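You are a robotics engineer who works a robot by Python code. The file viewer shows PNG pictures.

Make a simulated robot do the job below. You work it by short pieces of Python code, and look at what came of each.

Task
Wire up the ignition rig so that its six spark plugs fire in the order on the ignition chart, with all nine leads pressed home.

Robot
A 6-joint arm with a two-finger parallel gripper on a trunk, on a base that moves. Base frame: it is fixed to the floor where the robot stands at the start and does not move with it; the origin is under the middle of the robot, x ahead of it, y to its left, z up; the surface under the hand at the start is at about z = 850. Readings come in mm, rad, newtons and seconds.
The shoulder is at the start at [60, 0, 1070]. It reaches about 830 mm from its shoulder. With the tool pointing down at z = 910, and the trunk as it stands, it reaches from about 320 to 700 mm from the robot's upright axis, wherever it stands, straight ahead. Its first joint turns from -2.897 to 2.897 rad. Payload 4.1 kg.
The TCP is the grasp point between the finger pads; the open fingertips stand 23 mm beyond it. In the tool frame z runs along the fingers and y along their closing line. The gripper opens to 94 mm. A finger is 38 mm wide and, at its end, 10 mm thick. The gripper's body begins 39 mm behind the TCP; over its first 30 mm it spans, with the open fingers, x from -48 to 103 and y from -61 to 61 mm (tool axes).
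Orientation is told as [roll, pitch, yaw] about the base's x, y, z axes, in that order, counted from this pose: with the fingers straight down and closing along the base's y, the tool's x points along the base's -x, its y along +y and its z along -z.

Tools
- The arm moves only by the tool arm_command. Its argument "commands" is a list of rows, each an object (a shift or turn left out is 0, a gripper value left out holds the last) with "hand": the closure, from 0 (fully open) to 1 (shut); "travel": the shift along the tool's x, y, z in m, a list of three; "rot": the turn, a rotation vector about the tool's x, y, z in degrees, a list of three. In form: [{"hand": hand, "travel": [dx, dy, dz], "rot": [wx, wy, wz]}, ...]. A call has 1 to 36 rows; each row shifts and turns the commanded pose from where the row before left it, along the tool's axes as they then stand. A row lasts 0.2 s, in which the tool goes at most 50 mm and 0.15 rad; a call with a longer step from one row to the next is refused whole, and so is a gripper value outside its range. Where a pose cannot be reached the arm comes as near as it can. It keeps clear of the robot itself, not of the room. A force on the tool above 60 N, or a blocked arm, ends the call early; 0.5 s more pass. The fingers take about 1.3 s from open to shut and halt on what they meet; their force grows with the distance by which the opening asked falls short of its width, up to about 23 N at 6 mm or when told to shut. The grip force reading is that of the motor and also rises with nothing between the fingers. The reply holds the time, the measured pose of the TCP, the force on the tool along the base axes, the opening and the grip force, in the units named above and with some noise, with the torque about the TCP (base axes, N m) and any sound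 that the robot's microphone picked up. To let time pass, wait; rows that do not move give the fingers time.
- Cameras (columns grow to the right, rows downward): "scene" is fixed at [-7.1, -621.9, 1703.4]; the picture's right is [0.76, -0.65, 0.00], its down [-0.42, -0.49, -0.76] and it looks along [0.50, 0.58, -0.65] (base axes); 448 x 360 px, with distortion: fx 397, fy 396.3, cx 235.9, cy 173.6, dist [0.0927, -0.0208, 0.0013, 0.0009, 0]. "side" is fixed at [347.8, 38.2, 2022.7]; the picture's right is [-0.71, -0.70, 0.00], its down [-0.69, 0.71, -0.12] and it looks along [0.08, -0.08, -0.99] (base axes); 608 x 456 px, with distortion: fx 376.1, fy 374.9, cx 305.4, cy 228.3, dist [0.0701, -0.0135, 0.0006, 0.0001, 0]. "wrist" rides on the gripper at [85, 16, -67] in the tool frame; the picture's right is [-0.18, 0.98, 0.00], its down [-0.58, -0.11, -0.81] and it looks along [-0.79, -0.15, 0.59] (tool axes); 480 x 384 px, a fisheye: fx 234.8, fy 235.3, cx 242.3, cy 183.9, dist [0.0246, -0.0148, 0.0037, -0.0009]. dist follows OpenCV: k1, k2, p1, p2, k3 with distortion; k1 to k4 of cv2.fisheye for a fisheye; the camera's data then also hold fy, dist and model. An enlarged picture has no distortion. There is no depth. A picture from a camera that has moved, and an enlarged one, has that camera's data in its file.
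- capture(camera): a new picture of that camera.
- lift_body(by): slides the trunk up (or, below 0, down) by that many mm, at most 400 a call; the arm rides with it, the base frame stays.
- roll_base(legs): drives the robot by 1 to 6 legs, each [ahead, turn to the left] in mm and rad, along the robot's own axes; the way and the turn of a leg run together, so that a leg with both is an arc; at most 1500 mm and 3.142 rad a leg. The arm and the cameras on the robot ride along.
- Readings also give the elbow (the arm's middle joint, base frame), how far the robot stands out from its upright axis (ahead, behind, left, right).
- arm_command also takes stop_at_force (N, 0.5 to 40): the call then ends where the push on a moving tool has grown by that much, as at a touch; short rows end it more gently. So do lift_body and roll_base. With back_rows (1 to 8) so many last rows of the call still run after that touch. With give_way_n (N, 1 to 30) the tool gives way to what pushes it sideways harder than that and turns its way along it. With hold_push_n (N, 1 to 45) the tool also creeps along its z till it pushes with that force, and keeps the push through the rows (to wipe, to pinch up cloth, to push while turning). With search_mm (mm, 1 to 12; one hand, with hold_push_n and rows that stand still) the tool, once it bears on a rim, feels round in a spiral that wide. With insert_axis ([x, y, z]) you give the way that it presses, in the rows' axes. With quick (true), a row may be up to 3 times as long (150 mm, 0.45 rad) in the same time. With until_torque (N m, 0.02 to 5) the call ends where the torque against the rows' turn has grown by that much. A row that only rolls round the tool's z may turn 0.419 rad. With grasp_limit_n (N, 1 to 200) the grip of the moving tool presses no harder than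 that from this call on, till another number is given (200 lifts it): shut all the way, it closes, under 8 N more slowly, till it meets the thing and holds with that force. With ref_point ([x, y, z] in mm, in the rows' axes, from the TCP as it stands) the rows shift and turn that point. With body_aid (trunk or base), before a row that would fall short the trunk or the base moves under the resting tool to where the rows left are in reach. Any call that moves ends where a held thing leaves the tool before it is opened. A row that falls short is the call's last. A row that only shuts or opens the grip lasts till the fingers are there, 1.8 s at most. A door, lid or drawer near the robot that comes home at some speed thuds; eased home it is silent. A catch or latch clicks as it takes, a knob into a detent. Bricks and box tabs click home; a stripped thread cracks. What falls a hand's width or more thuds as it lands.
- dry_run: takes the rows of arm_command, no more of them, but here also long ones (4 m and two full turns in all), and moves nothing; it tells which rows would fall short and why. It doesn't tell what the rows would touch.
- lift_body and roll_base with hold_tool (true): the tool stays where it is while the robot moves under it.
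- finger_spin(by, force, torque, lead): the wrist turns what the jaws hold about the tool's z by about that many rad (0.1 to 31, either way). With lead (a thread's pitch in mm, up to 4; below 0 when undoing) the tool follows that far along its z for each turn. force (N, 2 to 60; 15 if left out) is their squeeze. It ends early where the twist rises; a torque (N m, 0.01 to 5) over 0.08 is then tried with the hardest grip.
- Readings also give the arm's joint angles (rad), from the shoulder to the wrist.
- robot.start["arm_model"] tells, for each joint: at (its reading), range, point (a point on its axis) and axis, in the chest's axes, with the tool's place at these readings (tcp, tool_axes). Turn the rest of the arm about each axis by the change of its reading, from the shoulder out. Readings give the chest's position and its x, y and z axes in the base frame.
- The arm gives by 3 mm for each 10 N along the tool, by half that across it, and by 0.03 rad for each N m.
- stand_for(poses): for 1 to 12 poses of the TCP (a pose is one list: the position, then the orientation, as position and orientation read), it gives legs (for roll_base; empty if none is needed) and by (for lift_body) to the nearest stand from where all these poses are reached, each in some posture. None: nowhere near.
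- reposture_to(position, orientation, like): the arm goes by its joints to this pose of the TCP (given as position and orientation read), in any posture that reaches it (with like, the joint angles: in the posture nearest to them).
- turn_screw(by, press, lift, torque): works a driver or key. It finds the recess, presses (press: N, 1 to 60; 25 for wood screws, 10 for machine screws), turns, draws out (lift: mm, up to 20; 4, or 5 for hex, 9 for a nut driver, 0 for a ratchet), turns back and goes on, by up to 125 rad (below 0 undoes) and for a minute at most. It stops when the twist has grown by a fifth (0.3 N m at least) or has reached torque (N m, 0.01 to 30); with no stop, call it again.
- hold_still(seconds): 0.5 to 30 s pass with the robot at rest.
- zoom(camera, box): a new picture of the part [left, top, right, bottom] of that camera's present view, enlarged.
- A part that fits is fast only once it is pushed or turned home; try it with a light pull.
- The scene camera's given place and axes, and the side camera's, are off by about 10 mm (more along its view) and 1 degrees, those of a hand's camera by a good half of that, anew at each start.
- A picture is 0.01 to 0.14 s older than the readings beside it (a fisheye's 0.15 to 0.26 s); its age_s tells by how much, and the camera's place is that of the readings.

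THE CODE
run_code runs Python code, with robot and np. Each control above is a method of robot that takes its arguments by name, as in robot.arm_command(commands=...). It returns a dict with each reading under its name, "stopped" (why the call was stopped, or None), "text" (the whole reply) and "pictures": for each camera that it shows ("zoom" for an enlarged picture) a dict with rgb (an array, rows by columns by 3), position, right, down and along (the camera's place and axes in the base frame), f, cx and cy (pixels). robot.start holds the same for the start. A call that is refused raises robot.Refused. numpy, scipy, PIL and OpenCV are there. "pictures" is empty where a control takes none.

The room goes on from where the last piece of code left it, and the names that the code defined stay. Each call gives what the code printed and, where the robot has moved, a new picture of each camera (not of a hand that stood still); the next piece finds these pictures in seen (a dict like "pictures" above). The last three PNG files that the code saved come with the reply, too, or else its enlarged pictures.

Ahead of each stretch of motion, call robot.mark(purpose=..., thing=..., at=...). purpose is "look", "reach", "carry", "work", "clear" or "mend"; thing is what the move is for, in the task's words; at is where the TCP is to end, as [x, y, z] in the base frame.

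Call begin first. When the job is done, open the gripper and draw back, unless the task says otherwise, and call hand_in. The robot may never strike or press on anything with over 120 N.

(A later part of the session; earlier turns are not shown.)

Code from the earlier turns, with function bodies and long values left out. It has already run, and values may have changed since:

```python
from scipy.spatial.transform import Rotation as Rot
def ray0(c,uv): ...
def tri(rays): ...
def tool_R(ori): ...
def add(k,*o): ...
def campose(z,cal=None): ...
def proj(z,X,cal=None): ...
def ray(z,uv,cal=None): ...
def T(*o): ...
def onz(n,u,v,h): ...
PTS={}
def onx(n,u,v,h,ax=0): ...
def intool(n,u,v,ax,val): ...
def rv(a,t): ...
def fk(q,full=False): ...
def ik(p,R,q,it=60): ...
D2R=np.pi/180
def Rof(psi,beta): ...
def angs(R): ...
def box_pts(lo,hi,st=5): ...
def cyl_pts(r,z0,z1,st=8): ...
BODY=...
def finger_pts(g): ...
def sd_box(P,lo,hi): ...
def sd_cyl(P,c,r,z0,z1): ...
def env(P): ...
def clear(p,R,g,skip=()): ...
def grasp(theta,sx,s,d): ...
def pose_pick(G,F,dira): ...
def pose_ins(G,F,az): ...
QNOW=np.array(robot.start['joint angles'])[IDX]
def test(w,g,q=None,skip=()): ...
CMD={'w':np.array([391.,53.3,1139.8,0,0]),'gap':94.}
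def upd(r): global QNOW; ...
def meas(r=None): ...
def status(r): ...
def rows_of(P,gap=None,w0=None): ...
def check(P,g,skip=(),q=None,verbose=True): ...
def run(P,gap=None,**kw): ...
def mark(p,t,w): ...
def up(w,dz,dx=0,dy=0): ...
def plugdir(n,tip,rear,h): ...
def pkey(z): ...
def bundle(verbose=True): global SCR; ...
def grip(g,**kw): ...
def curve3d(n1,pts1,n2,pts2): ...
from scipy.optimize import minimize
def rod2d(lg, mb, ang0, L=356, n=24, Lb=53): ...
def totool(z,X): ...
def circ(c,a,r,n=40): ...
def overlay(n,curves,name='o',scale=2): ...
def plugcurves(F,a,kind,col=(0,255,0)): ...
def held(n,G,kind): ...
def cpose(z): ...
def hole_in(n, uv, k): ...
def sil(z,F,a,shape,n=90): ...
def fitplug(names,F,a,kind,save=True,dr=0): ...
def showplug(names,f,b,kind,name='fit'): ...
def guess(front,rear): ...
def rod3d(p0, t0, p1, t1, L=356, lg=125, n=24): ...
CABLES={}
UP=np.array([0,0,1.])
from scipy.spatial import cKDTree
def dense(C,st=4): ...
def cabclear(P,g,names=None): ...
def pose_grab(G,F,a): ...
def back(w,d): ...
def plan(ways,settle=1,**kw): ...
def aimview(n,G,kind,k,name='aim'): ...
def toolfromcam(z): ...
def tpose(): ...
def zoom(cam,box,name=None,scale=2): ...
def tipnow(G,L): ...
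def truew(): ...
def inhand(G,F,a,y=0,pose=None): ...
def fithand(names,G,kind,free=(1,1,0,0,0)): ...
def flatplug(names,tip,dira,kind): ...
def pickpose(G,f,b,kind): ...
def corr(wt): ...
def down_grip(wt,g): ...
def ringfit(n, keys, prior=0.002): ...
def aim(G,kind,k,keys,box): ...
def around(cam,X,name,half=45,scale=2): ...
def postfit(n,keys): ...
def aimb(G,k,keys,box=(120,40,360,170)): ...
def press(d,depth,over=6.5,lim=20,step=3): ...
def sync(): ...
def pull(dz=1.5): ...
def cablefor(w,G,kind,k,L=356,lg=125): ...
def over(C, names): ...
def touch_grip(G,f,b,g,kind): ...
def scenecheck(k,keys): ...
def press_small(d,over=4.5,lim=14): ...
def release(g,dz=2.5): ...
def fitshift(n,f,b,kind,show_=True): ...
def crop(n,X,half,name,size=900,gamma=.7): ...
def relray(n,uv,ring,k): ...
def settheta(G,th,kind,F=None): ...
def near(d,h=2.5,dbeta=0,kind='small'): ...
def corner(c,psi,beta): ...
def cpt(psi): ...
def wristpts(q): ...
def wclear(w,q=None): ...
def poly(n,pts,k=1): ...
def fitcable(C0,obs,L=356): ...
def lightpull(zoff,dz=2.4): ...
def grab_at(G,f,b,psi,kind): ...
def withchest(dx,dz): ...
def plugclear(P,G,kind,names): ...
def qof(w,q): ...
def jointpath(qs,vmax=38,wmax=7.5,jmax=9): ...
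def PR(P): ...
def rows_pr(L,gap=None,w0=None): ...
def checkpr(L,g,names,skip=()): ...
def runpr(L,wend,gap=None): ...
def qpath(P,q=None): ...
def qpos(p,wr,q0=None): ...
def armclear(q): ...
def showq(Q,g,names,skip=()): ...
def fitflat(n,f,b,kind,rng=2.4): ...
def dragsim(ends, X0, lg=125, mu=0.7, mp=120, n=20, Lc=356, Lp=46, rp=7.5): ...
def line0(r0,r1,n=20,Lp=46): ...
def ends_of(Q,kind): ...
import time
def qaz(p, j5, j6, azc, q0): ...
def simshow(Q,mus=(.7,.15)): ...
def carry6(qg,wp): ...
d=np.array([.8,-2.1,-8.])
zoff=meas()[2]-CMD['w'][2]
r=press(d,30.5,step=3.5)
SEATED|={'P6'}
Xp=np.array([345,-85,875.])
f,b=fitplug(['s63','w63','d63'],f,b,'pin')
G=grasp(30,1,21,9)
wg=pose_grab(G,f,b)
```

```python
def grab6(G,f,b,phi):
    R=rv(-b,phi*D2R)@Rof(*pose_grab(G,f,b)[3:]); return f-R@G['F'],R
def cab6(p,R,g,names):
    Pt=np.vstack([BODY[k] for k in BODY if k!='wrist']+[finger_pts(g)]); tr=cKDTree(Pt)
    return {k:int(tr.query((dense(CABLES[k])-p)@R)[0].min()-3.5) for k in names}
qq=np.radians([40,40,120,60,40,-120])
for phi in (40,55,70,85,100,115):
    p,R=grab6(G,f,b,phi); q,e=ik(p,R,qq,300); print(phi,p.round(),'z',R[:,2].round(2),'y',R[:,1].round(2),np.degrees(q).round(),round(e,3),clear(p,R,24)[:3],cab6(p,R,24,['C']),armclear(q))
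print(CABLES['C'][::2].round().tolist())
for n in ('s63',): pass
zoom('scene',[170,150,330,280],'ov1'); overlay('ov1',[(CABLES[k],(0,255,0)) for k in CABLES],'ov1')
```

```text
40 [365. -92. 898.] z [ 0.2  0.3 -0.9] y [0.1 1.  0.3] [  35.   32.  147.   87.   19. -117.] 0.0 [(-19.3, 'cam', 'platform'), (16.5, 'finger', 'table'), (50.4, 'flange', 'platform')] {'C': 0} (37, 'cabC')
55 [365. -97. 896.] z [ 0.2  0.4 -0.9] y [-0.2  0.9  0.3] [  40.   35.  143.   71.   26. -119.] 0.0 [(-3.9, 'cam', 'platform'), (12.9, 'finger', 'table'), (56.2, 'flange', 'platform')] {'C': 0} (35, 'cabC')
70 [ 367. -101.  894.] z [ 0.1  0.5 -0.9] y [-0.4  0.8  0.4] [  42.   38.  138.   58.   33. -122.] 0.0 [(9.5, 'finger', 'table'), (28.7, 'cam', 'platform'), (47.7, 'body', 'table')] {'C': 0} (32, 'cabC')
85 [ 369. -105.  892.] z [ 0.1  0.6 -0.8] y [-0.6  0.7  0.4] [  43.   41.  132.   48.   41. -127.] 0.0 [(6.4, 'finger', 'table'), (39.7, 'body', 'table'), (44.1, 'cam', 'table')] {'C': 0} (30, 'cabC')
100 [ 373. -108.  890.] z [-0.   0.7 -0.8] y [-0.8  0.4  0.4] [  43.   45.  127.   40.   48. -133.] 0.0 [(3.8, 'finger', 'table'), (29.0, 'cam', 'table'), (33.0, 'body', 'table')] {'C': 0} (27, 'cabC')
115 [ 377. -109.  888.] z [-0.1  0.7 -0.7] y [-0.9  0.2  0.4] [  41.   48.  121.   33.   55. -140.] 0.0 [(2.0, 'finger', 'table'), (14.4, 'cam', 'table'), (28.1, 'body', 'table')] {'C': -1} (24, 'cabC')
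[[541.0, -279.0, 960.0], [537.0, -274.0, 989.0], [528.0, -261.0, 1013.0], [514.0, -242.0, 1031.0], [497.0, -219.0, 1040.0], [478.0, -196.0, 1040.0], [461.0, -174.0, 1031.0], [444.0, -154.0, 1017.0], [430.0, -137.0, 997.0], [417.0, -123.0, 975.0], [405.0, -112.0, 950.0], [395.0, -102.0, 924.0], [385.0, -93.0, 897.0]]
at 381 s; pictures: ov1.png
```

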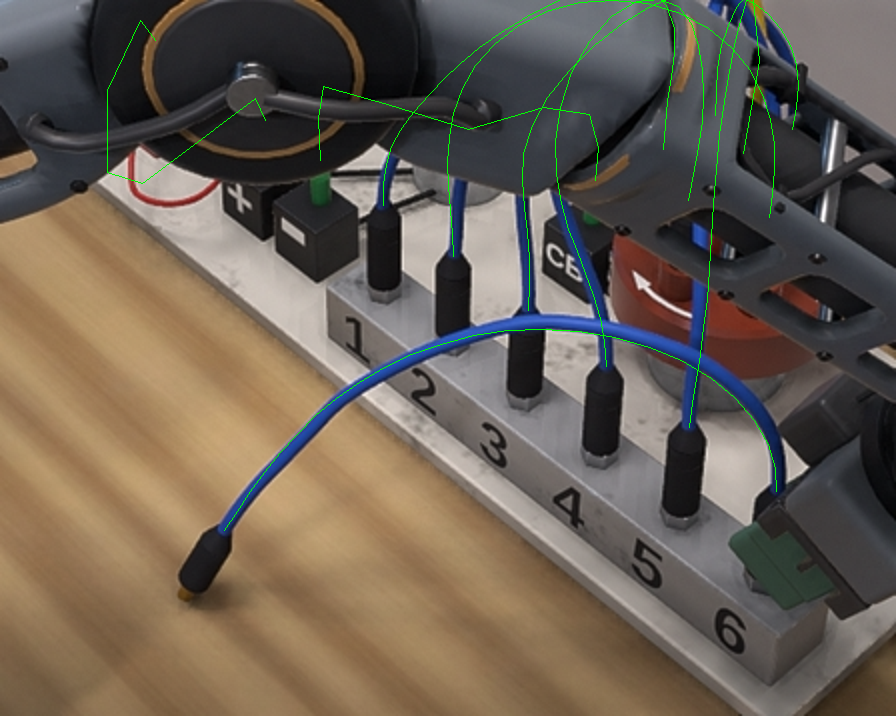

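```python
def parts(p,R,g,C):
    Cl=(dense(C)-p)@R; return {n:int(cKDTree(P).query(Cl)[0].min()-3.5) for n,P in list(BODY.items())+[('finger',finger_pts(g))] if n in('finger','block','body','flange')}
for th in (30,33,36):
    G=grasp(th,1,21,9)
    for phi in (65,72,80):
        p,R=grab6(G,f,b,phi); q,e=ik(p,R,qq,300); print(th,phi,np.degrees(q).round(),clear(p,R,24)[:3],parts(p,R,24,CABLES['C']))
    for az in (260,270,280):
        w_=pose_ins(G,PTS['C'],az); R=Rof(*w_[3:]); wh_=up(w_,22); Cc=cablefor(w_,G,'pin','P6')
        print('   C',az,test(w_,15,q=np.radians([32,73,26,17,101,-140]),skip=('C',)),cab6(w_[:3],R,15,['D','B','Y','A']),parts(w_[:3],R,15,Cc),test(wh_,15,q=np.radians([32,73,26,17,101,-140]),skip=('C',))[:2])
for k,P in BODY.items(): print(k,P.min(0).round(),P.max(0).round())
```

```text
30 65 [  42.   37.  140.   62.   31. -121.] [(10.6, 'finger', 'table'), (17.9, 'cam', 'platform'), (50.6, 'body', 'table')] {'body': 10, 'block': 0, 'flange': 32, 'finger': 8}
30 72 [  42.   38.  137.   56.   34. -123.] [(9.0, 'finger', 'table'), (32.9, 'cam', 'platform'), (46.6, 'body', 'table')] {'body': 10, 'block': 0, 'flange': 31, 'finger': 8}
30 80 [  43.   40.  134.   51.   38. -125.] [(7.3, 'finger', 'table'), (42.2, 'body', 'table'), (49.2, 'cam', 'table')] {'body': 10, 'block': 0, 'flange': 30, 'finger': 8}
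   C 260 ([29, 61, 58, 29, 74, -121], np.float64(0.0), [(8.7, 'finger', 'D'), (14.0, 'finger', 'M'), (19.0, 'finger', 'cap'), (19.4, 'finger', 'B')]) {'D': 5, 'B': 28, 'Y': 27, 'A': 40} {'body': 8, 'block': -2, 'flange': 10, 'finger': 4} ([29, 59, 58, 29, 76, -120], np.float64(0.0))
   C 270 ([29, 65, 49, 26, 81, -126], np.float64(0.0), [(10.2, 'finger', 'D'), (16.7, 'finger', 'B'), (16.7, 'finger', 'M'), (19.0, 'finger', 'cap')]) {'D': 12, 'B': 25, 'Y': 29, 'A': 50} {'body': 9, 'block': -2, 'flange': 17, 'finger': 4} ([29, 63, 50, 26, 83, -125], np.float64(0.0))
   C 280 ([28, 71, 39, 23, 89, -132], np.float64(0.0), [(11.9, 'finger', 'D'), (14.0, 'finger', 'B'), (19.1, 'finger', 'cap'), (19.4, 'finger', 'M')]) {'D': 15, 'B': 23, 'Y': 32, 'A': 54} {'body': 9, 'block': -2, 'flange': 24, 'finger': 4} ([28, 69, 39, 23, 91, -131], np.float64(0.0))
33 65 [  43.   38.  140.   67.   32. -128.] [(8.9, 'finger', 'table'), (15.5, 'cam', 'platform'), (47.3, 'body', 'platform')] {'body': 13, 'block': 3, 'flange': 39, 'finger': 9}
33 72 [  44.   39.  138.   61.   35. -129.] [(7.3, 'finger', 'table'), (30.4, 'cam', 'platform'), (43.3, 'body', 'table')] {'body': 13, 'block': 3, 'flange': 37, 'finger': 9}
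33 80 [  45.   41.  134.   54.   39. -130.] [(5.7, 'finger', 'table'), (38.9, 'body', 'table'), (42.2, 'cam', 'table')] {'body': 13, 'block': 2, 'flange': 36, 'finger': 9}
   C 260 ([30, 62, 57, 32, 76, -122], np.float64(0.0), [(8.7, 'finger', 'D'), (14.0, 'finger', 'M'), (17.3, 'finger', 'cap'), (19.4, 'finger', 'B')]) {'D': 8, 'B': 28, 'Y': 28, 'A': 44} {'body': 11, 'block': -1, 'flange': 15, 'finger': 4} ([30, 60, 57, 32, 78, -121], np.float64(0.0))
   C 270 ([29, 67, 47, 29, 84, -127], np.float64(0.0), [(10.2, 'finger', 'D'), (16.7, 'finger', 'B'), (16.7, 'finger', 'M'), (17.3, 'finger', 'cap')]) {'D': 13, 'B': 25, 'Y': 30, 'A': 55} {'body': 11, 'block': 0, 'flange': 23, 'finger': 4} ([29, 65, 47, 28, 86, -126], np.float64(0.0))
   C 280 ([28, 74, 35, 25, 93, -132], np.float64(0.0), [(12.3, 'finger', 'D'), (14.0, 'finger', 'B'), (17.3, 'finger', 'cap'), (19.4, 'finger', 'M')]) {'D': 15, 'B': 23, 'Y': 33, 'A': 54} {'body': 12, 'block': 0, 'flange': 30, 'finger': 4} ([28, 71, 35, 25, 95, -131], np.float64(0.0))
36 65 [  45.   38.  141.   72.   33. -134.] [(7.2, 'finger', 'table'), (13.2, 'cam', 'platform'), (42.0, 'body', 'platform')] {'body': 16, 'block': 7, 'flange': 45, 'finger': 9}
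36 72 [  46.   40.  138.   65.   37. -134.] [(5.7, 'finger', 'table'), (28.0, 'cam', 'platform'), (40.0, 'body', 'table')] {'body': 16, 'block': 7, 'flange': 44, 'finger': 9}
36 80 [  46.   42.  135.   57.   41. -134.] [(4.2, 'finger', 'table'), (35.3, 'cam', 'table'), (35.5, 'body', 'table')] {'body': 16, 'block': 6, 'flange': 42, 'finger': 9}
   C 260 ([31, 64, 55, 34, 78, -123], np.float64(0.0), [(8.8, 'finger', 'D'), (14.0, 'finger', 'M'), (15.7, 'finger', 'cap'), (19.4, 'finger', 'B')]) {'D': 11, 'B': 28, 'Y': 28, 'A': 47} {'body': 14, 'block': 0, 'flange': 21, 'finger': 5} ([31, 61, 56, 34, 79, -122], np.float64(0.0))
   C 270 ([30, 69, 44, 31, 87, -127], np.float64(0.0), [(10.3, 'finger', 'D'), (15.7, 'finger', 'cap'), (16.7, 'finger', 'B'), (16.7, 'finger', 'M')]) {'D': 13, 'B': 25, 'Y': 31, 'A': 55} {'body': 14, 'block': 2, 'flange': 29, 'finger': 5} ([30, 67, 45, 31, 88, -126], np.float64(0.0))
   C 280 ([29, 77, 30, 28, 97, -131], np.float64(0.0), [(12.5, 'finger', 'D'), (14.0, 'finger', 'B'), (15.7, 'finger', 'cap'), (18.1, 'wrist', 'wall')]) {'D': 16, 'B': 23, 'Y': 33, 'A': 54} {'body': 15, 'block': 3, 'flange': 35, 'finger': 5} ([29, 75, 30, 28, 99, -130], np.float64(0.0))
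body [ -28.  -52. -102.] [ 28.  52. -39.]
block [-48. -16. -85.] [-28.  16. -50.]
flange [ -42.  -42. -160.] [  42.   42. -104.]
cam [  30.    2. -108.] [116.  32. -56.]
wrist [ -60.  -60. -242.] [  60.   60. -123.]
at 381 s; pictures: none, as the robot has not moved
```

```python
G=grasp(35,1,21,9); PHI=73
pg,Rg=grab6(G,f,b,PHI); qgr=ik(pg,Rg,qq,300)[0]
ph=pg-Rg[:,2]*36; qh=ik(ph,Rg,qgr,300)[0]; qh2=ik(pg-Rg[:,2]*75+[-6,-10,0],Rg,qh,300)[0]
w0=CMD['w'].copy(); q0=qof(w0,QNOW); qb1=qof(back(w0,42),q0)
q2=qof(np.array([505,-335,1000,82,28]),qb1); q3=qof(np.array([410,-262,985,65,30]),q2)
Q=jointpath([qb1,q2,q3,qh2,qh],vmax=36); Q=np.vstack([(qb1+Q[0])/2,Q[:-1],Q[-2]*.35+Q[-1]*.65,Q[-1],Q[-1]])
showq([qb1]+list(Q),24,['C','A'])
for s in (24,12,0): print(s,parts(pg-Rg[:,2]*s,Rg,24,CABLES['C']))
def rows6(L,gap=None):
    p,R=C6; rows=[]
    for p1,R1 in L:
        row={'travel':(R.T@(p1-p)/1000).tolist(),'rot':np.degrees(Rot.from_matrix(R.T@R1).as_rotvec()).tolist()}
        if gap is not None: row['hand']=float(1-gap/94)
        rows.append(row); p,R=p1,R1
    return rows
def run6(L,gap=None,**kw):
    global C6
    r=robot.arm_command(commands=rows6(L,gap),**kw); upd(r); C6=L[-1]
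    if r['stopped']: C6=(np.array(r['position'],float),tool_R(r['orientation']))
    status(r); return r
C6=PR([w0])[0]; print(robot.dry_run(commands=rows6([fk(qb1)]+[fk(q) for q in Q]))['text'])
```

```text
[  44   58   65   19   81 -146] [ 546. -320.  985.] z [-0.   0.5 -0.9] [(11.8, 'finger', 'P6')] cab 14 (109, 'cabC')
[  46   56   68   20   79 -145] [ 536. -326.  990.] z [-0.   0.5 -0.9] [(16.8, 'finger', 'P6')] cab 18 (115, 'cabC')
[  47   54   71   20   77 -143] [ 525. -332.  994.] z [ 0.   0.5 -0.9] [(24.1, 'finger', 'P6')] cab 25 (121, 'cabC')
[  50   48   79   22   72 -141] [ 500. -334. 1001.] z [ 0.1  0.5 -0.9] [(34.8, 'finger', 'P6')] cab 34 (128, 'cabC')
[  52   44   88   24   67 -142] [ 476. -326. 1002.] z [ 0.1  0.5 -0.9] [(44.5, 'finger', 'P6')] cab 42 (129, 'cabC')
[  54   39   97   27   63 -143] [ 452. -311. 1001.] z [ 0.2  0.4 -0.9] [(57.8, 'finger', 'P6')] cab 54 (127, 'cabC')
[  55   35  106   30   58 -143] [ 429. -288.  995.] z [ 0.2  0.4 -0.9] [(76.1, 'finger', 'P6')] cab 65 (122, 'cabC')
[  55   33  114   32   54 -144] [ 409. -261.  984.] z [ 0.2  0.5 -0.9] [(94.1, 'finger', 'P5')] cab 62 (113, 'cabC')
[  55   31  120   34   52 -140] [ 392. -233.  975.] z [ 0.2  0.5 -0.8] [(93.7, 'finger', 'table')] cab 65 (106, 'cabC')
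[  55   30  124   35   51 -135] [ 379. -212.  968.] z [ 0.2  0.5 -0.8] [(85.8, 'finger', 'table')] cab 63 (102, 'cabC')
[  55   30  128   37   50 -130] [ 367. -193.  964.] z [ 0.2  0.5 -0.8] [(79.7, 'finger', 'table')] cab 54 (101, 'cabC')
[  55   29  131   38   49 -125] [ 356. -175.  960.] z [ 0.2  0.5 -0.8] [(74.7, 'finger', 'table')] cab 47 (99, 'cabC')
[  55   29  134   40   47 -120] [ 347. -160.  956.] z [ 0.2  0.6 -0.8] [(59.4, 'body', 'platform')] cab 44 (99, 'cabC')
[  54   30  137   45   44 -119] [ 348. -146.  945.] z [ 0.2  0.5 -0.8] [(48.0, 'body', 'platform')] cab 33 (91, 'cabC')
[  51   33  138   50   41 -123] [ 356. -130.  929.] z [ 0.2  0.5 -0.8] [(43.8, 'finger', 'table')] cab 18 (73, 'cabC')
[  49   34  138   53   40 -125] [ 358. -122.  921.] z [ 0.2  0.6 -0.8] [(35.3, 'finger', 'table')] cab 13 (64, 'cabC')
[  49   34  138   53   40 -125] [ 358. -122.  921.] z [ 0.2  0.6 -0.8] [(35.3, 'finger', 'table')] cab 13 (64, 'cabC')
24 {'body': 29, 'block': 19, 'flange': 56, 'finger': 9}
12 {'body': 22, 'block': 12, 'flange': 48, 'finger': 9}
0 {'body': 15, 'block': 5, 'flange': 41, 'finger': 9}
every row is in reach
at 381 s; pictures: scene, wrist, side
```

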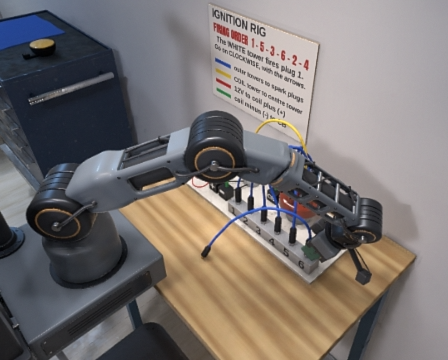

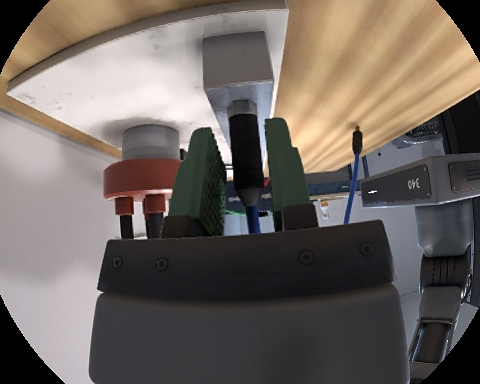

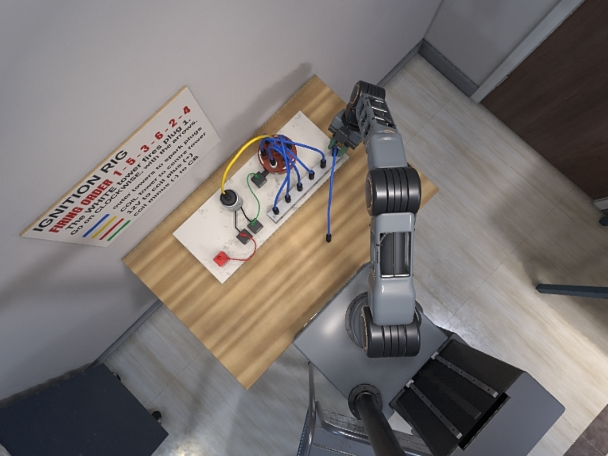

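```python
run(plan([back(w0,48)],settle=0,vmax=25)); C6=PR([CMD['w']])[0]
zoom('wrist',[120,20,360,180],'wa',2)
qb1=qof(CMD['w'],QNOW)
Q=jointpath([qb1,q2,q3,qh2,qh],vmax=36); Q=np.vstack([(qb1+Q[0])/2,Q[:-1],Q[-2]*.35+Q[-1]*.65,Q[-1],Q[-1]])
mark('reach','tower plug of the last blue lead',pg)
run6([fk(q) for q in Q],gap=25)
zoom('wrist',[170,60,330,240],'w64',2); f2,b2=fitshift('w64',f,b,'pin')
```

```text
t 382.3 stop None meas [ 546.3 -323.4  989.8   94.9   30.1] cmd [ 545.9 -322.8  989.9   94.9   30.1] F [0.6, -0.3, -0.6] gap 25.5 gf 0.0 q [  45.   58.   64.   19.   82. -146.]
    joints allow a turn about the tool's z of : [5.411, -0.349]
t 385.7 stop None meas [ 357.6 -121.5  921.8   31.    29.4] cmd [ 545.9 -322.8  989.9   94.9   30.1] F [0.4, 1.0, -0.4] gap 25.5 gf 0.0 q [  49.   34.  138.   52.   40. -124.]
    joints allow a turn about the tool's z of : [5.061, -0.698]
shifted F [369.1 -84.  863. ] dir 144.2 moved [-3.1 -0.6  1.5]
at 386 s; pictures: scene, wrist, side, wa.png, w64.png, fit.png
```

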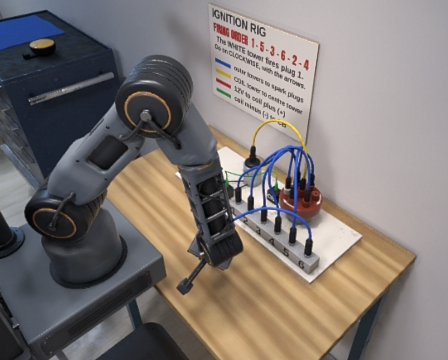

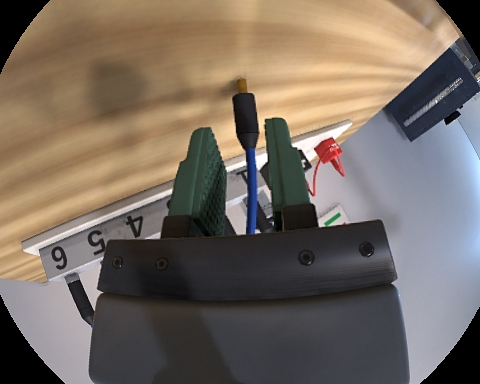

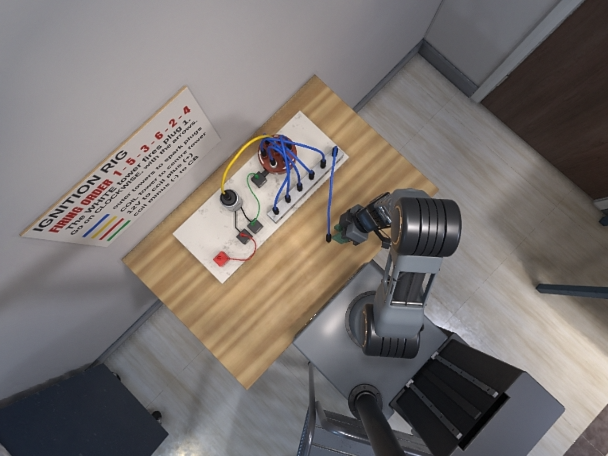

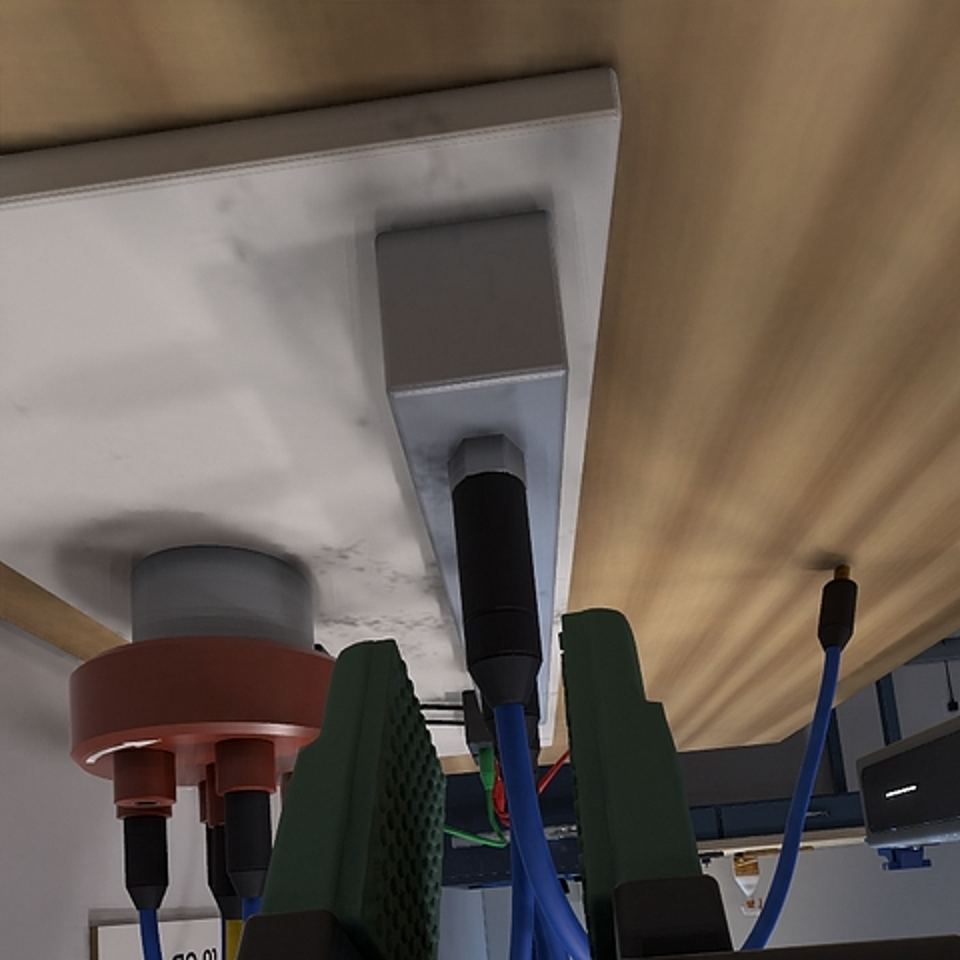

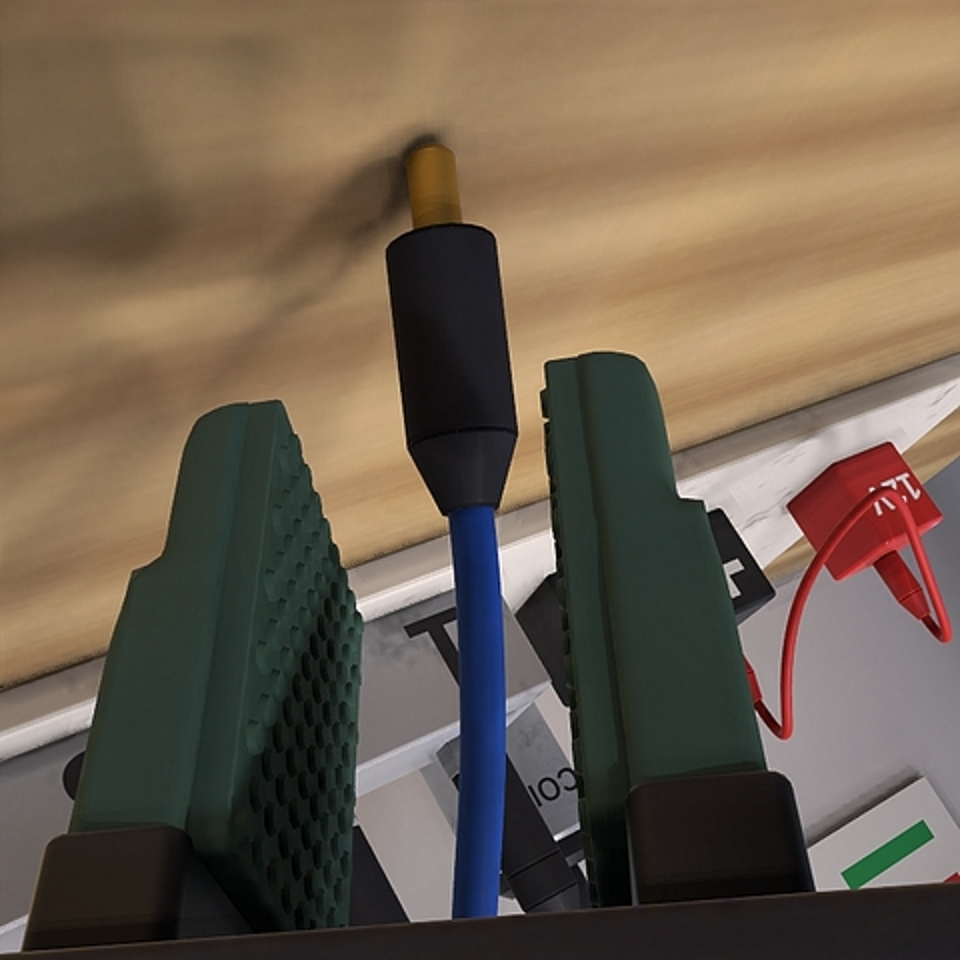

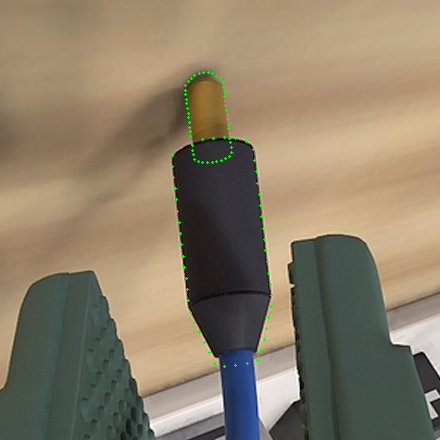

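```python
around('side',f,'d64',50,0)
f2,b2=fitplug(['w64','d64','w63'],f+[-1,0,1],b,'pin'); print(f2+14*b2)
p,R=tpose(); print((f2-p)@R,b2@R,G['F']+[0,0,36],G['a']); print(p-C6[0])
```

```text
F [372.6 -82.3 862.9] dir 141.1 dip 65.2 moved [ 1.1  0.8 -1.  -0.   0.2] score 1.62
[368.  -78.6 850.2]
[-0.   0.2 71. ] [ 0.6 -0.   0.8] [ 0.4  0.  71. ] [0.6 0.  0.8]
[-0.2  0.2 -0.4]
at 386 s; pictures: fit.png
```

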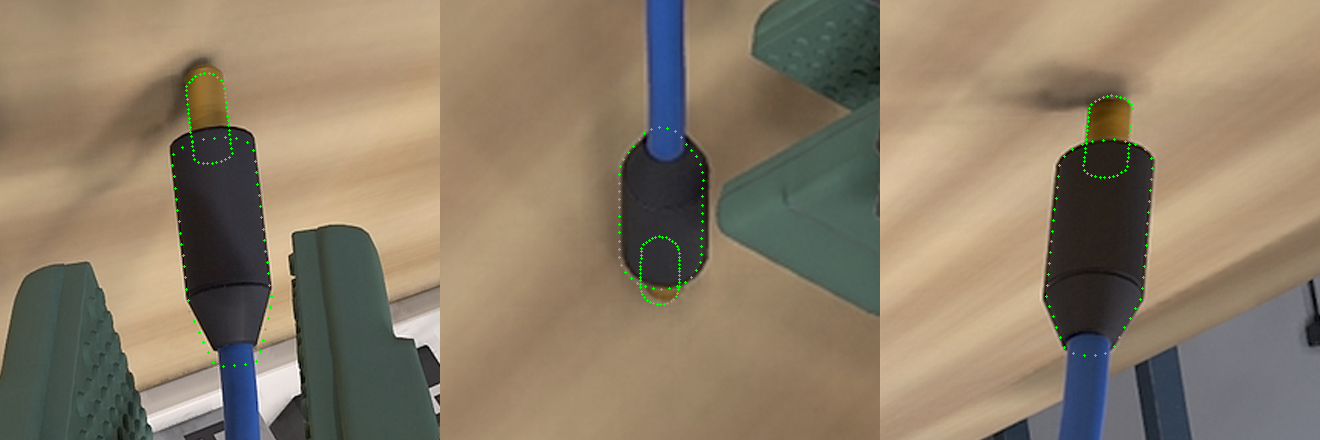

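```python
f3,b3=fitplug(['w64','d64'],f2+2*b2+[-.5,-.5,0],b2,'pin',save=True)
p,R=tpose(); e=(f3-p)@R-(G['F']+[0,0,36]); print('in tool frame off',e,b3@R)
if np.abs(e).max()<4:
    pc,Rc=C6; tgt=pc+Rc@(np.array([0,0,36.])+e)
    run6([(pc+(tgt-pc)*s,Rc) for s in (.18,.5,.8,.95,1)],gap=25); grip(0)
    G=inhand(G,f3,b3,-.2); zoom('wrist',[190,70,310,210],'wh',0); G=fithand(['wh'],G,'pin'); overlay('wh',held('wh',G,'pin'),'o1')
```

```text
F [370.9 -82.4 861.5] dir 144.8 dip 64.1 moved [ 0.   0.1  0.3 -0.6  0.2] score 1.31
in tool frame off [1.6 0.3 0.8] [ 0.6 -0.   0.8]
t 386.9 stop None meas [ 365.1 -101.7  890.6   30.9   29.4] cmd [ 545.9 -322.8  989.9   94.9   30.1] F [0.9, -0.8, -0.1] gap 25.5 gf 0.0 q [  45.   40.  137.   62.   37. -132.]
    joints allow a turn about the tool's z of : [0.349, -0.698]
t 387.7 stop None meas [ 365.2 -101.8  890.5   30.9   29.4] cmd [ 545.9 -322.8  989.9   94.9   30.1] F [0.5, -0.1, -1.1] gap 14.9 gf 23.0 q [  45.   40.  137.   62.   37. -132.]
    mean force : [0.16, 0.03, -0.09]
    joints allow a turn about the tool's z of : [0.349, -0.698]
off plane y 1.4, -0.3 deg
in hand F [-0.1 -0.2 34.6] theta 37.4
in hand F [-0.7 -0.2 33.8] theta 37.4 moved [ 0. -1.]
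at 388 s; pictures: scene, wrist, side, fit.png, o1.png
```

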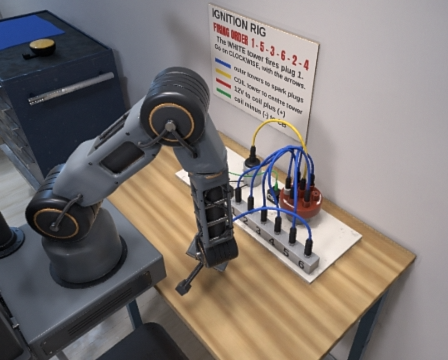

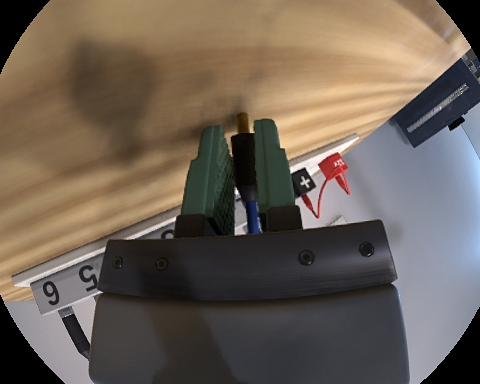

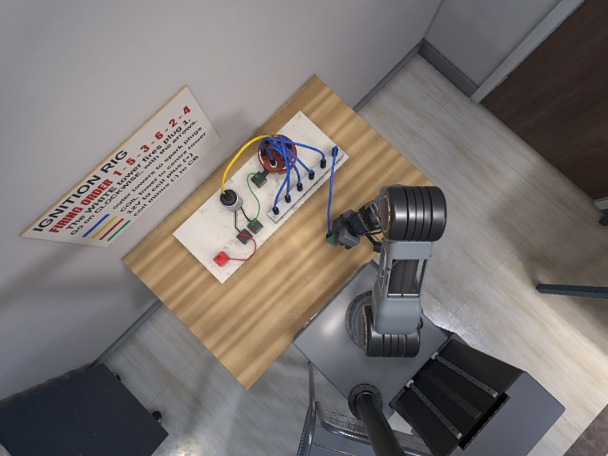

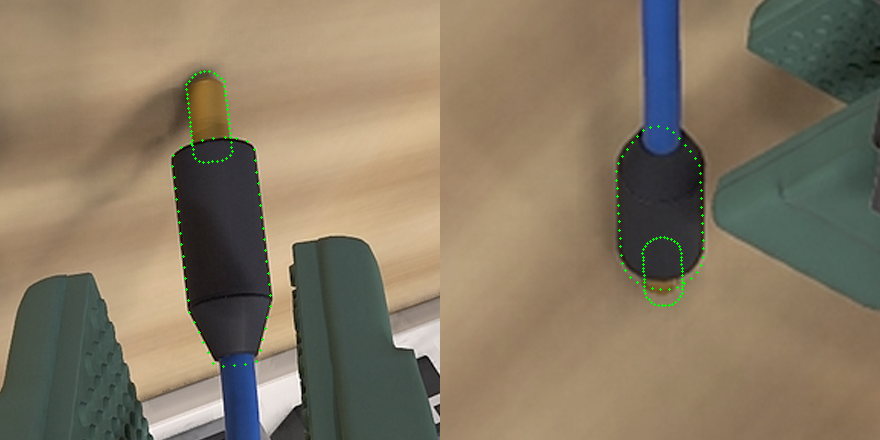

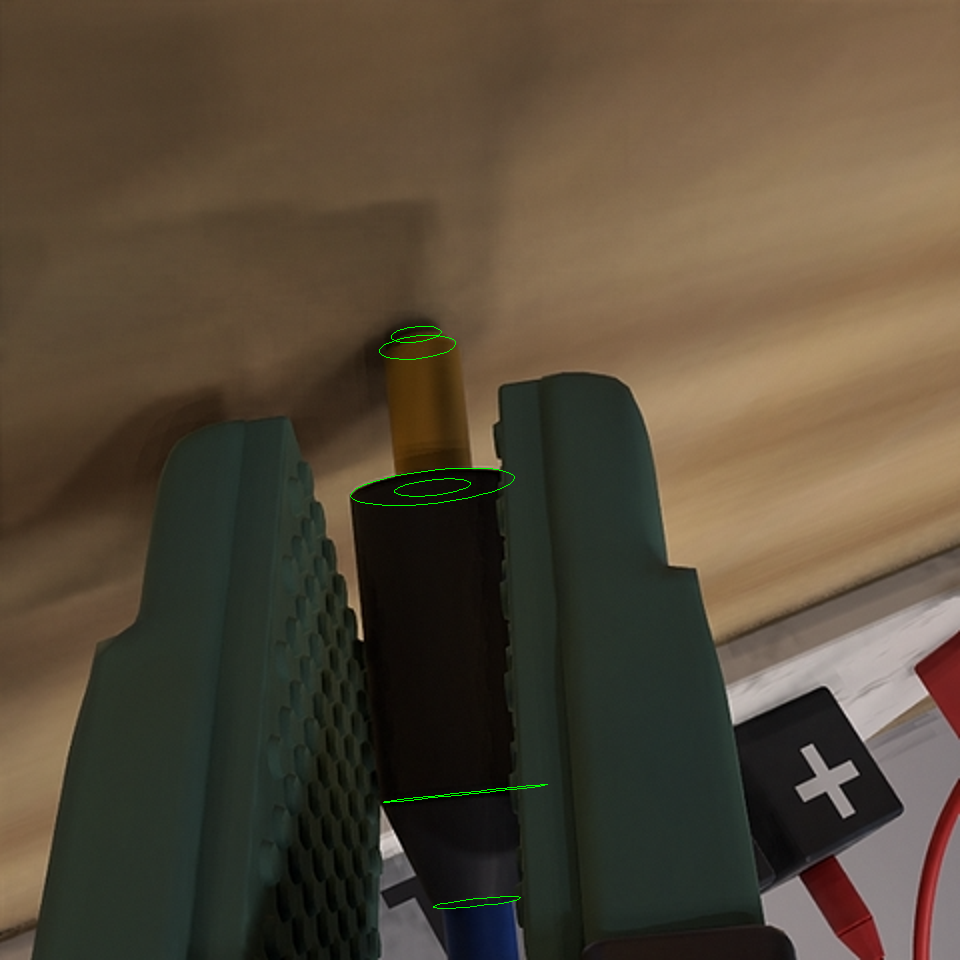

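```python
def ptrans(u,T_):
    for t0,t1 in zip(T_[:-1],T_[1:]):
        u=u-(u@t1)/(1+t0@t1)*(t0+t1)
    return u
HP=np.vstack([BODY['body'],BODY['block'],BODY['flange'],BODY['wrist'],BODY['cam']]); HT=cKDTree(HP)
def twistsim(poses,X0,gj=1.,lg=125,n=24,Lc=356,others=('A','D','E','B','Y')):
    ds=Lc/n; kb=(lg/ds)**3; ks=kb*40; kt=gj*lg**3/Lc; p0=PTS['P6']+UP*21; X=X0[1:-1].copy(); out=[]; st={'th':None}; kc=kb*.05
    OP=np.vstack([dense(CABLES[k],2) for k in others]); OT=cKDTree(OP); u0=np.array([1.,0,0]); off=None; th_prev=0.
    for p,R in poses:
        a=R@G['a']; p1=p+R@G['F']-a*38; m1=R[:,1]
        def geo(x):
            Y=np.vstack([p0-UP*ds,p0,x.reshape(-1,3),p1,p1+a*ds]); d=np.diff(Y,axis=0); l=np.linalg.norm(d,axis=1); T_=d/l[:,None]
            u=ptrans(u0,T_); return Y,d,l,T_,np.arctan2(np.cross(u,m1)@a,u@m1)
        if off is None: off=geo(X.ravel())[4]
        else: X=X+np.linspace(0,1,n+1)[1:-1,None]**2*(p1-p1o)
        p1o=p1
        def E(x):
            Y,d,l,T_,th=geo(x); th=th_prev+(th-off-th_prev+np.pi)%(2*np.pi)-np.pi; st['th']=th; c=np.diff(d,axis=0)
            e=.5*kb*(c**2).sum()+.5*ks*((l-ds)**2).sum()+ds*Y[:,2].sum()+.5*kt*th**2
            gd=ks*((l-ds)/l)[:,None]*d; gd[1:]+=kb*c; gd[:-1]-=kb*c
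            k_=2*np.cross(T_[:-1],T_[1:])/(1+(T_[:-1]*T_[1:]).sum(1))[:,None]
            gd[:-1]+=kt*th*k_/(2*l[:-1,None]); gd[1:]+=kt*th*k_/(2*l[1:,None])
            g=np.zeros_like(Y); g[1:]+=gd; g[:-1]-=gd; g[:,2]+=ds
            Yl=(Y-p)@R; dd,ii=HT.query(Yl); pen=np.maximum(7-dd,0); e+=.5*kc*(pen**2).sum(); g-=kc*(pen/dd)[:,None]*((Yl-HP[ii])@R.T)
            dd,ii=OT.query(Y); pen=np.maximum(11-dd,0); e+=.5*kc*(pen**2).sum(); g-=kc*(pen/dd)[:,None]*(Y-OP[ii])
            return e,g[2:-2].ravel()
        X=minimize(E,X.ravel(),jac=True,method='L-BFGS-B',options=dict(maxiter=700,maxfun=900,ftol=1e-11)).x; E(X); th_prev=st['th']; X=X.reshape(-1,3)
        out.append((np.vstack([p0,X,p1]),th_prev))
    return out
G['theta']=36.5; G['a']=np.array([np.sin(36.5*D2R),0,np.cos(36.5*D2R)])
hvC=pose_ins(G,PTS['C']+UP*22,270); qC=qof(hvC,np.radians([30,67,45,31,88,-126])); print(hvC,np.degrees(qC).round())
q0=ik(*C6,QNOW,300)[0]; q1=ik(C6[0]+[4,-10,45],C6[1],q0,300)[0]
Wm=[[415,-235,1030,42,28],[480,-350,1075,48,24],[580,-375,1075,60,22],[660,-305,1050,80,28],[678,-240,1025,89,35]]; qs=[q0,q1]
for w in Wm: qs.append(qof(np.array(w,float),qs[-1]))
qs.append(qC); Q=jointpath(qs,vmax=38); showq(Q,15,['A','D','B','Y'],skip=('C',))
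t=time.time(); X0=rod3d(PTS['P6']+UP*21,UP,C6[0]+C6[1]@(G['F']-38*G['a']),-C6[1]@G['a'])
poses=[C6]+[fk(q) for q in Q]; SIM=twistsim(poses,X0); print(time.time()-t)
for (p,R),(C,th) in zip(poses,SIM): print(p.round(),'twist %.0f'%np.degrees(th),'apex',C[C[:,2].argmax()].round(),parts(p,R,15,C))
```

```text
[ 677.9 -208.4 1006.6   90.    36.5] [  30.   68.   44.   31.   89. -126.]
[  46   35  139   57   39 -124] [ 366. -105.  917.] z [ 0.2  0.6 -0.8] [(30.9, 'cam', 'platform')] cab 133 (49, 'cabC')
[  47   29  138   51   42 -122] [ 372. -122.  947.] z [ 0.2  0.5 -0.8] [(54.6, 'cam', 'platform')] cab 131 (61, 'cabC')
[  49   25  135   48   43 -123] [ 384. -151.  967.] z [ 0.2  0.5 -0.8] [(78.2, 'body', 'platform')] cab 118 (74, 'cabC')
[  50   23  132   45   44 -124] [ 395. -179.  987.] z [ 0.3  0.4 -0.9] [(103.0, 'body', 'platform')] cab 108 (90, 'cabC')
[  52   20  129   43   45 -125] [ 405. -208. 1009.] z [ 0.3  0.4 -0.9] [(103.8, 'finger', 'P4')] cab 106 (109, 'cabC')
[  53   19  125   40   46 -126] [ 415. -236. 1031.] z [ 0.3  0.3 -0.9] [(100.6, 'finger', 'P5')] cab 95 (130, 'cabC')
[  53   20  118   37   49 -125] [ 431. -263. 1050.] z [ 0.3  0.3 -0.9] [(102.6, 'finger', 'P6')] cab 89 (147, 'cabC')
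[  53   24  110   33   54 -122] [ 447. -293. 1063.] z [ 0.3  0.3 -0.9] [(100.6, 'finger', 'P6')] cab 92 (162, 'cabC')
[  54   28  101   29   58 -118] [ 462. -320. 1069.] z [ 0.3  0.3 -0.9] [(102.8, 'finger', 'P6')] cab 102 (173, 'cabC')
[  54   33   92   27   63 -115] [ 477. -346. 1074.] z [ 0.3  0.3 -0.9] [(110.0, 'finger', 'P6')] cab 113 (186, 'cabC')
[  53   37   83   25   67 -114] [ 496. -367. 1080.] z [ 0.3  0.3 -0.9] [(117.0, 'finger', 'P6')] cab 123 (198, 'cabC')
[  51   42   75   23   70 -113] [ 522. -378. 1081.] z [ 0.2  0.3 -0.9] [(117.7, 'finger', 'P6')] cab 126 (201, 'cabC')
[  49   47   66   22   74 -112] [ 552. -380. 1079.] z [ 0.2  0.3 -0.9] [(115.9, 'finger', 'P6')] cab 125 (198, 'cabA')
[  46   52   57   22   78 -112] [ 581. -375. 1075.] z [ 0.2  0.3 -0.9] [(114.8, 'finger', 'P6')] cab 122 (175, 'wall')
[  44   57   48   22   82 -113] [ 606. -367. 1073.] z [ 0.2  0.3 -0.9] [(118.4, 'finger', 'P6')] cab 122 (148, 'wall')
[  42   62   40   23   87 -115] [ 630. -354. 1071.] z [ 0.1  0.4 -0.9] [(96.2, 'body', 'wall')] cab 120 (122, 'wall')
[  39   67   33   24   91 -117] [ 651. -326. 1061.] z [ 0.1  0.4 -0.9] [(74.7, 'body', 'wall')] cab 104 (95, 'wall')
[  36   69   32   25   93 -120] [ 663. -295. 1045.] z [ 0.1  0.5 -0.9] [(62.3, 'body', 'wall')] cab 75 (75, 'wall')
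[  34   70   33   28   94 -122] [ 673. -262. 1033.] z [ 0.   0.5 -0.8] [(48.6, 'finger', 'D')] cab 45 (59, 'wall')
[  31   71   36   30   94 -125] [ 679. -228. 1019.] z [-0.   0.6 -0.8] [(22.2, 'finger', 'D')] cab 20 (47, 'wall')
[  30   68   44   31   89 -126] [ 678. -208. 1007.] z [ 0.   0.6 -0.8] [(12.9, 'finger', 'D')] cab 14 (49, 'wall')
13.345073223114014
[ 364. -102.  890.] twist 0 apex [ 489. -207. 1041.] {'body': 17, 'block': 8, 'flange': 45, 'finger': 6}
[ 366. -105.  917.] twist 2 apex [ 487. -203. 1055.] {'body': 17, 'block': 8, 'flange': 46, 'finger': 6}
[ 372. -122.  947.] twist 2 apex [ 487. -205. 1075.] {'body': 18, 'block': 8, 'flange': 46, 'finger': 6}
[ 384. -151.  967.] twist 6 apex [ 489. -213. 1094.] {'body': 18, 'block': 9, 'flange': 48, 'finger': 6}
[ 395. -179.  987.] twist 13 apex [ 491. -221. 1111.] {'body': 18, 'block': 10, 'flange': 50, 'finger': 6}
[ 405. -208. 1009.] twist 23 apex [ 493. -233. 1125.] {'body': 18, 'block': 10, 'flange': 53, 'finger': 6}
[ 415. -236. 1031.] twist 34 apex [ 499. -245. 1138.] {'body': 19, 'block': 11, 'flange': 57, 'finger': 6}
[ 431. -263. 1050.] twist 45 apex [ 521. -265. 1148.] {'body': 19, 'block': 12, 'flange': 60, 'finger': 6}
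[ 447. -293. 1063.] twist 62 apex [ 531. -281. 1154.] {'body': 20, 'block': 14, 'flange': 64, 'finger': 6}
[ 462. -320. 1069.] twist 82 apex [ 551. -304. 1154.] {'body': 20, 'block': 15, 'flange': 65, 'finger': 6}
[ 477. -346. 1074.] twist 100 apex [ 555. -322. 1153.] {'body': 21, 'block': 16, 'flange': 67, 'finger': 6}
[ 496. -367. 1080.] twist 119 apex [ 578. -335. 1152.] {'body': 21, 'block': 18, 'flange': 70, 'finger': 6}
[ 522. -378. 1081.] twist 124 apex [ 591. -343. 1147.] {'body': 22, 'block': 20, 'flange': 73, 'finger': 6}
[ 552. -380. 1079.] twist 128 apex [ 622. -341. 1140.] {'body': 22, 'block': 21, 'flange': 75, 'finger': 6}
[ 581. -375. 1075.] twist 122 apex [ 639. -337. 1130.] {'body': 23, 'block': 23, 'flange': 77, 'finger': 5}
[ 606. -367. 1073.] twist 117 apex [ 665. -326. 1123.] {'body': 24, 'block': 25, 'flange': 80, 'finger': 5}
[ 630. -354. 1071.] twist 105 apex [ 675. -315. 1116.] {'body': 25, 'block': 27, 'flange': 82, 'finger': 5}
[ 651. -326. 1061.] twist 19 apex [ 697. -306. 1105.] {'body': 19, 'block': 24, 'flange': 77, 'finger': 5}
[ 663. -295. 1045.] twist -98 apex [ 700. -305. 1101.] {'body': -1, 'block': 9, 'flange': 47, 'finger': 5}
[ 673. -262. 1033.] twist -148 apex [ 704. -289. 1098.] {'body': -1, 'block': 1, 'flange': 25, 'finger': 5}
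[ 679. -228. 1019.] twist -174 apex [ 701. -270. 1095.] {'body': 0, 'block': -1, 'flange': 4, 'finger': 5}
[ 678. -208. 1007.] twist -193 apex [ 696. -264. 1089.] {'body': -1, 'block': -1, 'flange': 0, 'finger': 5}
at 388 s; pictures: none, as the robot has not moved
```

```python
HB=[((-28,-52,-102),(28,52,-39)),((-48,-16,-85),(0,16,-50)),((-38,-38,-242),(38,38,-100)),((20,2,-108),(116,32,-56)),((-19,7.5,-45),(19,22,23)),((-19,-22,-45),(19,-7.5,23))]
HC=np.array([(np.array(a)+b_)/2 for a,b_ in HB]); HH=np.array([(np.array(b_)-a)/2 for a,b_ in HB])
def hpen(Yl,r=4.):
    D=Yl[:,None]-HC; q=np.abs(D)-(HH-3); o=np.maximum(q,0); n_=np.linalg.norm(o,axis=2); ins=n_==0
    sd=np.where(ins,q.max(2),n_)-3; g=np.where(ins[...,None],q==q.max(2,keepdims=True),o/np.maximum(n_,1e-9)[...,None])*np.sign(D)
    pen=np.maximum(r-sd,0); return (pen**2).sum()/2,-(pen[...,None]*g).sum(1),pen.max()
def twistsim(poses,X0,gj=1.,lg=125,n=24,Lc=356,others=('A','D','E','B','Y'),th0=0.,hand=True,maxit=500):
    ds=Lc/n; kb=(lg/ds)**3; ks=kb*40; kt=gj*lg**3/Lc; p0=PTS['P6']+UP*21; X=X0[1:-1].copy(); out=[]; st={'th':None}; kc=kb*.5
    OP=np.vstack([dense(CABLES[k],2) for k in others]); OT=cKDTree(OP); u0=np.array([1.,0,0]); off=None; th_prev=th0
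    for p,R in poses:
        a=R@G['a']; p1=p+R@G['F']-a*38; m1=R[:,1]
        def geo(x):
            Y=np.vstack([p0-UP*ds,p0,x.reshape(-1,3),p1,p1+a*ds]); d=np.diff(Y,axis=0); l=np.linalg.norm(d,axis=1); T_=d/l[:,None]
            u=ptrans(u0,T_); return Y,d,l,T_,np.arctan2(np.cross(u,m1)@a,u@m1)
        if off is None: off=geo(X.ravel())[4]-th0
        else: X=X+np.linspace(0,1,n+1)[1:-1,None]**2*(p1-p1o)
        p1o=p1
        def E(x):
            Y,d,l,T_,th=geo(x); th=th_prev+(th-off-th_prev+np.pi)%(2*np.pi)-np.pi; st['th']=th; c=np.diff(d,axis=0)
            e=.5*kb*(c**2).sum()+.5*ks*((l-ds)**2).sum()+ds*Y[:,2].sum()+.5*kt*th**2
            gd=ks*((l-ds)/l)[:,None]*d; gd[1:]+=kb*c; gd[:-1]-=kb*c
            k_=2*np.cross(T_[:-1],T_[1:])/(1+(T_[:-1]*T_[1:]).sum(1))[:,None]
            gd[:-1]+=kt*th*k_/(2*l[:-1,None]); gd[1:]+=kt*th*k_/(2*l[1:,None])
            g=np.zeros_like(Y); g[1:]+=gd; g[:-1]-=gd; g[:,2]+=ds; st['pen']=0
            if hand: eh,gh,st['pen']=hpen((Y-p)@R); e+=kc*eh; g+=kc*gh@R.T
            dd,ii=OT.query(Y); pen=np.maximum(11-dd,0); e+=.05*kc*(pen**2).sum(); g-=.1*kc*(pen/dd)[:,None]*(Y-OP[ii])
            return e,g[2:-2].ravel()
        for rep in range(2):
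            X=minimize(E,X.ravel(),jac=True,method='L-BFGS-B',options=dict(maxiter=maxit//2,maxfun=maxit,ftol=1e-11)).x; E(X); th_prev=st['th']
        X=X.reshape(-1,3); out.append((np.vstack([p0,X,p1]),th_prev,st['pen']))
    return out
def pathC(Wm):
    qs=[q0,q1]
    for w in Wm: qs.append(qof(np.array(w,float),qs[-1]))
    qs.append(qC); return jointpath(qs,vmax=38)
def rep(poses,SIM,step=2):
    for (p,R),(C,th,pen) in list(zip(poses,SIM))[::-1][::step][::-1]: print(p.round(),'twist %.0f'%np.degrees(th),'apex',C[C[:,2].argmax()].round(),'near plug',(C[-6]-C[-1]).round(),'pen %.2f'%pen)
QA=pathC([[350,-260,980,20,30],[380,-430,990,5,28],[520,-500,1000,5,25],[660,-430,1010,20,20],[705,-320,1025,55,24],[690,-245,1022,82,33]]); print(len(QA),np.degrees(QA.min(0)).round(),np.degrees(QA.max(0)).round())
poses=[C6]+[fk(q) for q in QA]; t=time.time(); SA=twistsim(poses,X0); print(time.time()-t); rep(poses,SA)
```

```text
30 [  30.   23.   17.   19.   36. -137.] [ 69.  79. 139.  59.  90. -68.]
14.263656377792358
[ 364. -102.  890.] twist 0 apex [ 489. -207. 1041.] near plug [ 27. -23.  65.] pen 0.00
[ 372. -128.  944.] twist 7 apex [ 489. -206. 1076.] near plug [ 27. -18.  66.] pen 0.00
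[ 365. -200.  964.] twist 48 apex [ 477. -237. 1098.] near plug [21. -6. 71.] pen 0.00
[ 350. -270.  982.] twist 101 apex [ 462. -266. 1108.] near plug [20.  5. 71.] pen 0.00
[ 362. -343.  989.] twist 157 apex [ 469. -303. 1112.] near plug [17. 13. 70.] pen 0.00
[ 376. -417.  989.] twist 212 apex [ 485. -361. 1103.] near plug [23. 11. 69.] pen 0.00
[ 415. -476.  994.] twist 254 apex [ 501. -400. 1096.] near plug [25. 22. 65.] pen 0.00
[ 486. -497.  998.] twist 286 apex [ 558. -410. 1096.] near plug [22. 25. 65.] pen 0.00
[ 553. -500. 1002.] twist 310 apex [ 616. -415. 1088.] near plug [26. 28. 61.] pen 0.00
[ 611. -483. 1005.] twist 311 apex [ 672. -405. 1079.] near plug [27. 32. 58.] pen 0.00
[ 660. -430. 1010.] twist 295 apex [ 722. -371. 1063.] near plug [36. 38. 47.] pen 0.00
[ 685. -376. 1017.] twist 226 apex [ 738. -332. 1055.] near plug [41. 43. 30.] pen 0.00
[ 700. -336. 1023.] twist 179 apex [ 740. -296. 1055.] near plug [41. 45. 15.] pen 0.00
[ 707. -301. 1026.] twist 141 apex [ 743. -258. 1057.] near plug [43. 39.  8.] pen 0.00
[ 696. -263. 1025.] twist -113 apex [ 736. -265. 1068.] near plug [ 41. -36.  31.] pen 1.60
[ 678. -208. 1007.] twist -115 apex [ 719. -201. 1052.] near plug [ 52. -23.  34.] pen 1.91
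at 388 s; pictures: none, as the robot has not moved
```

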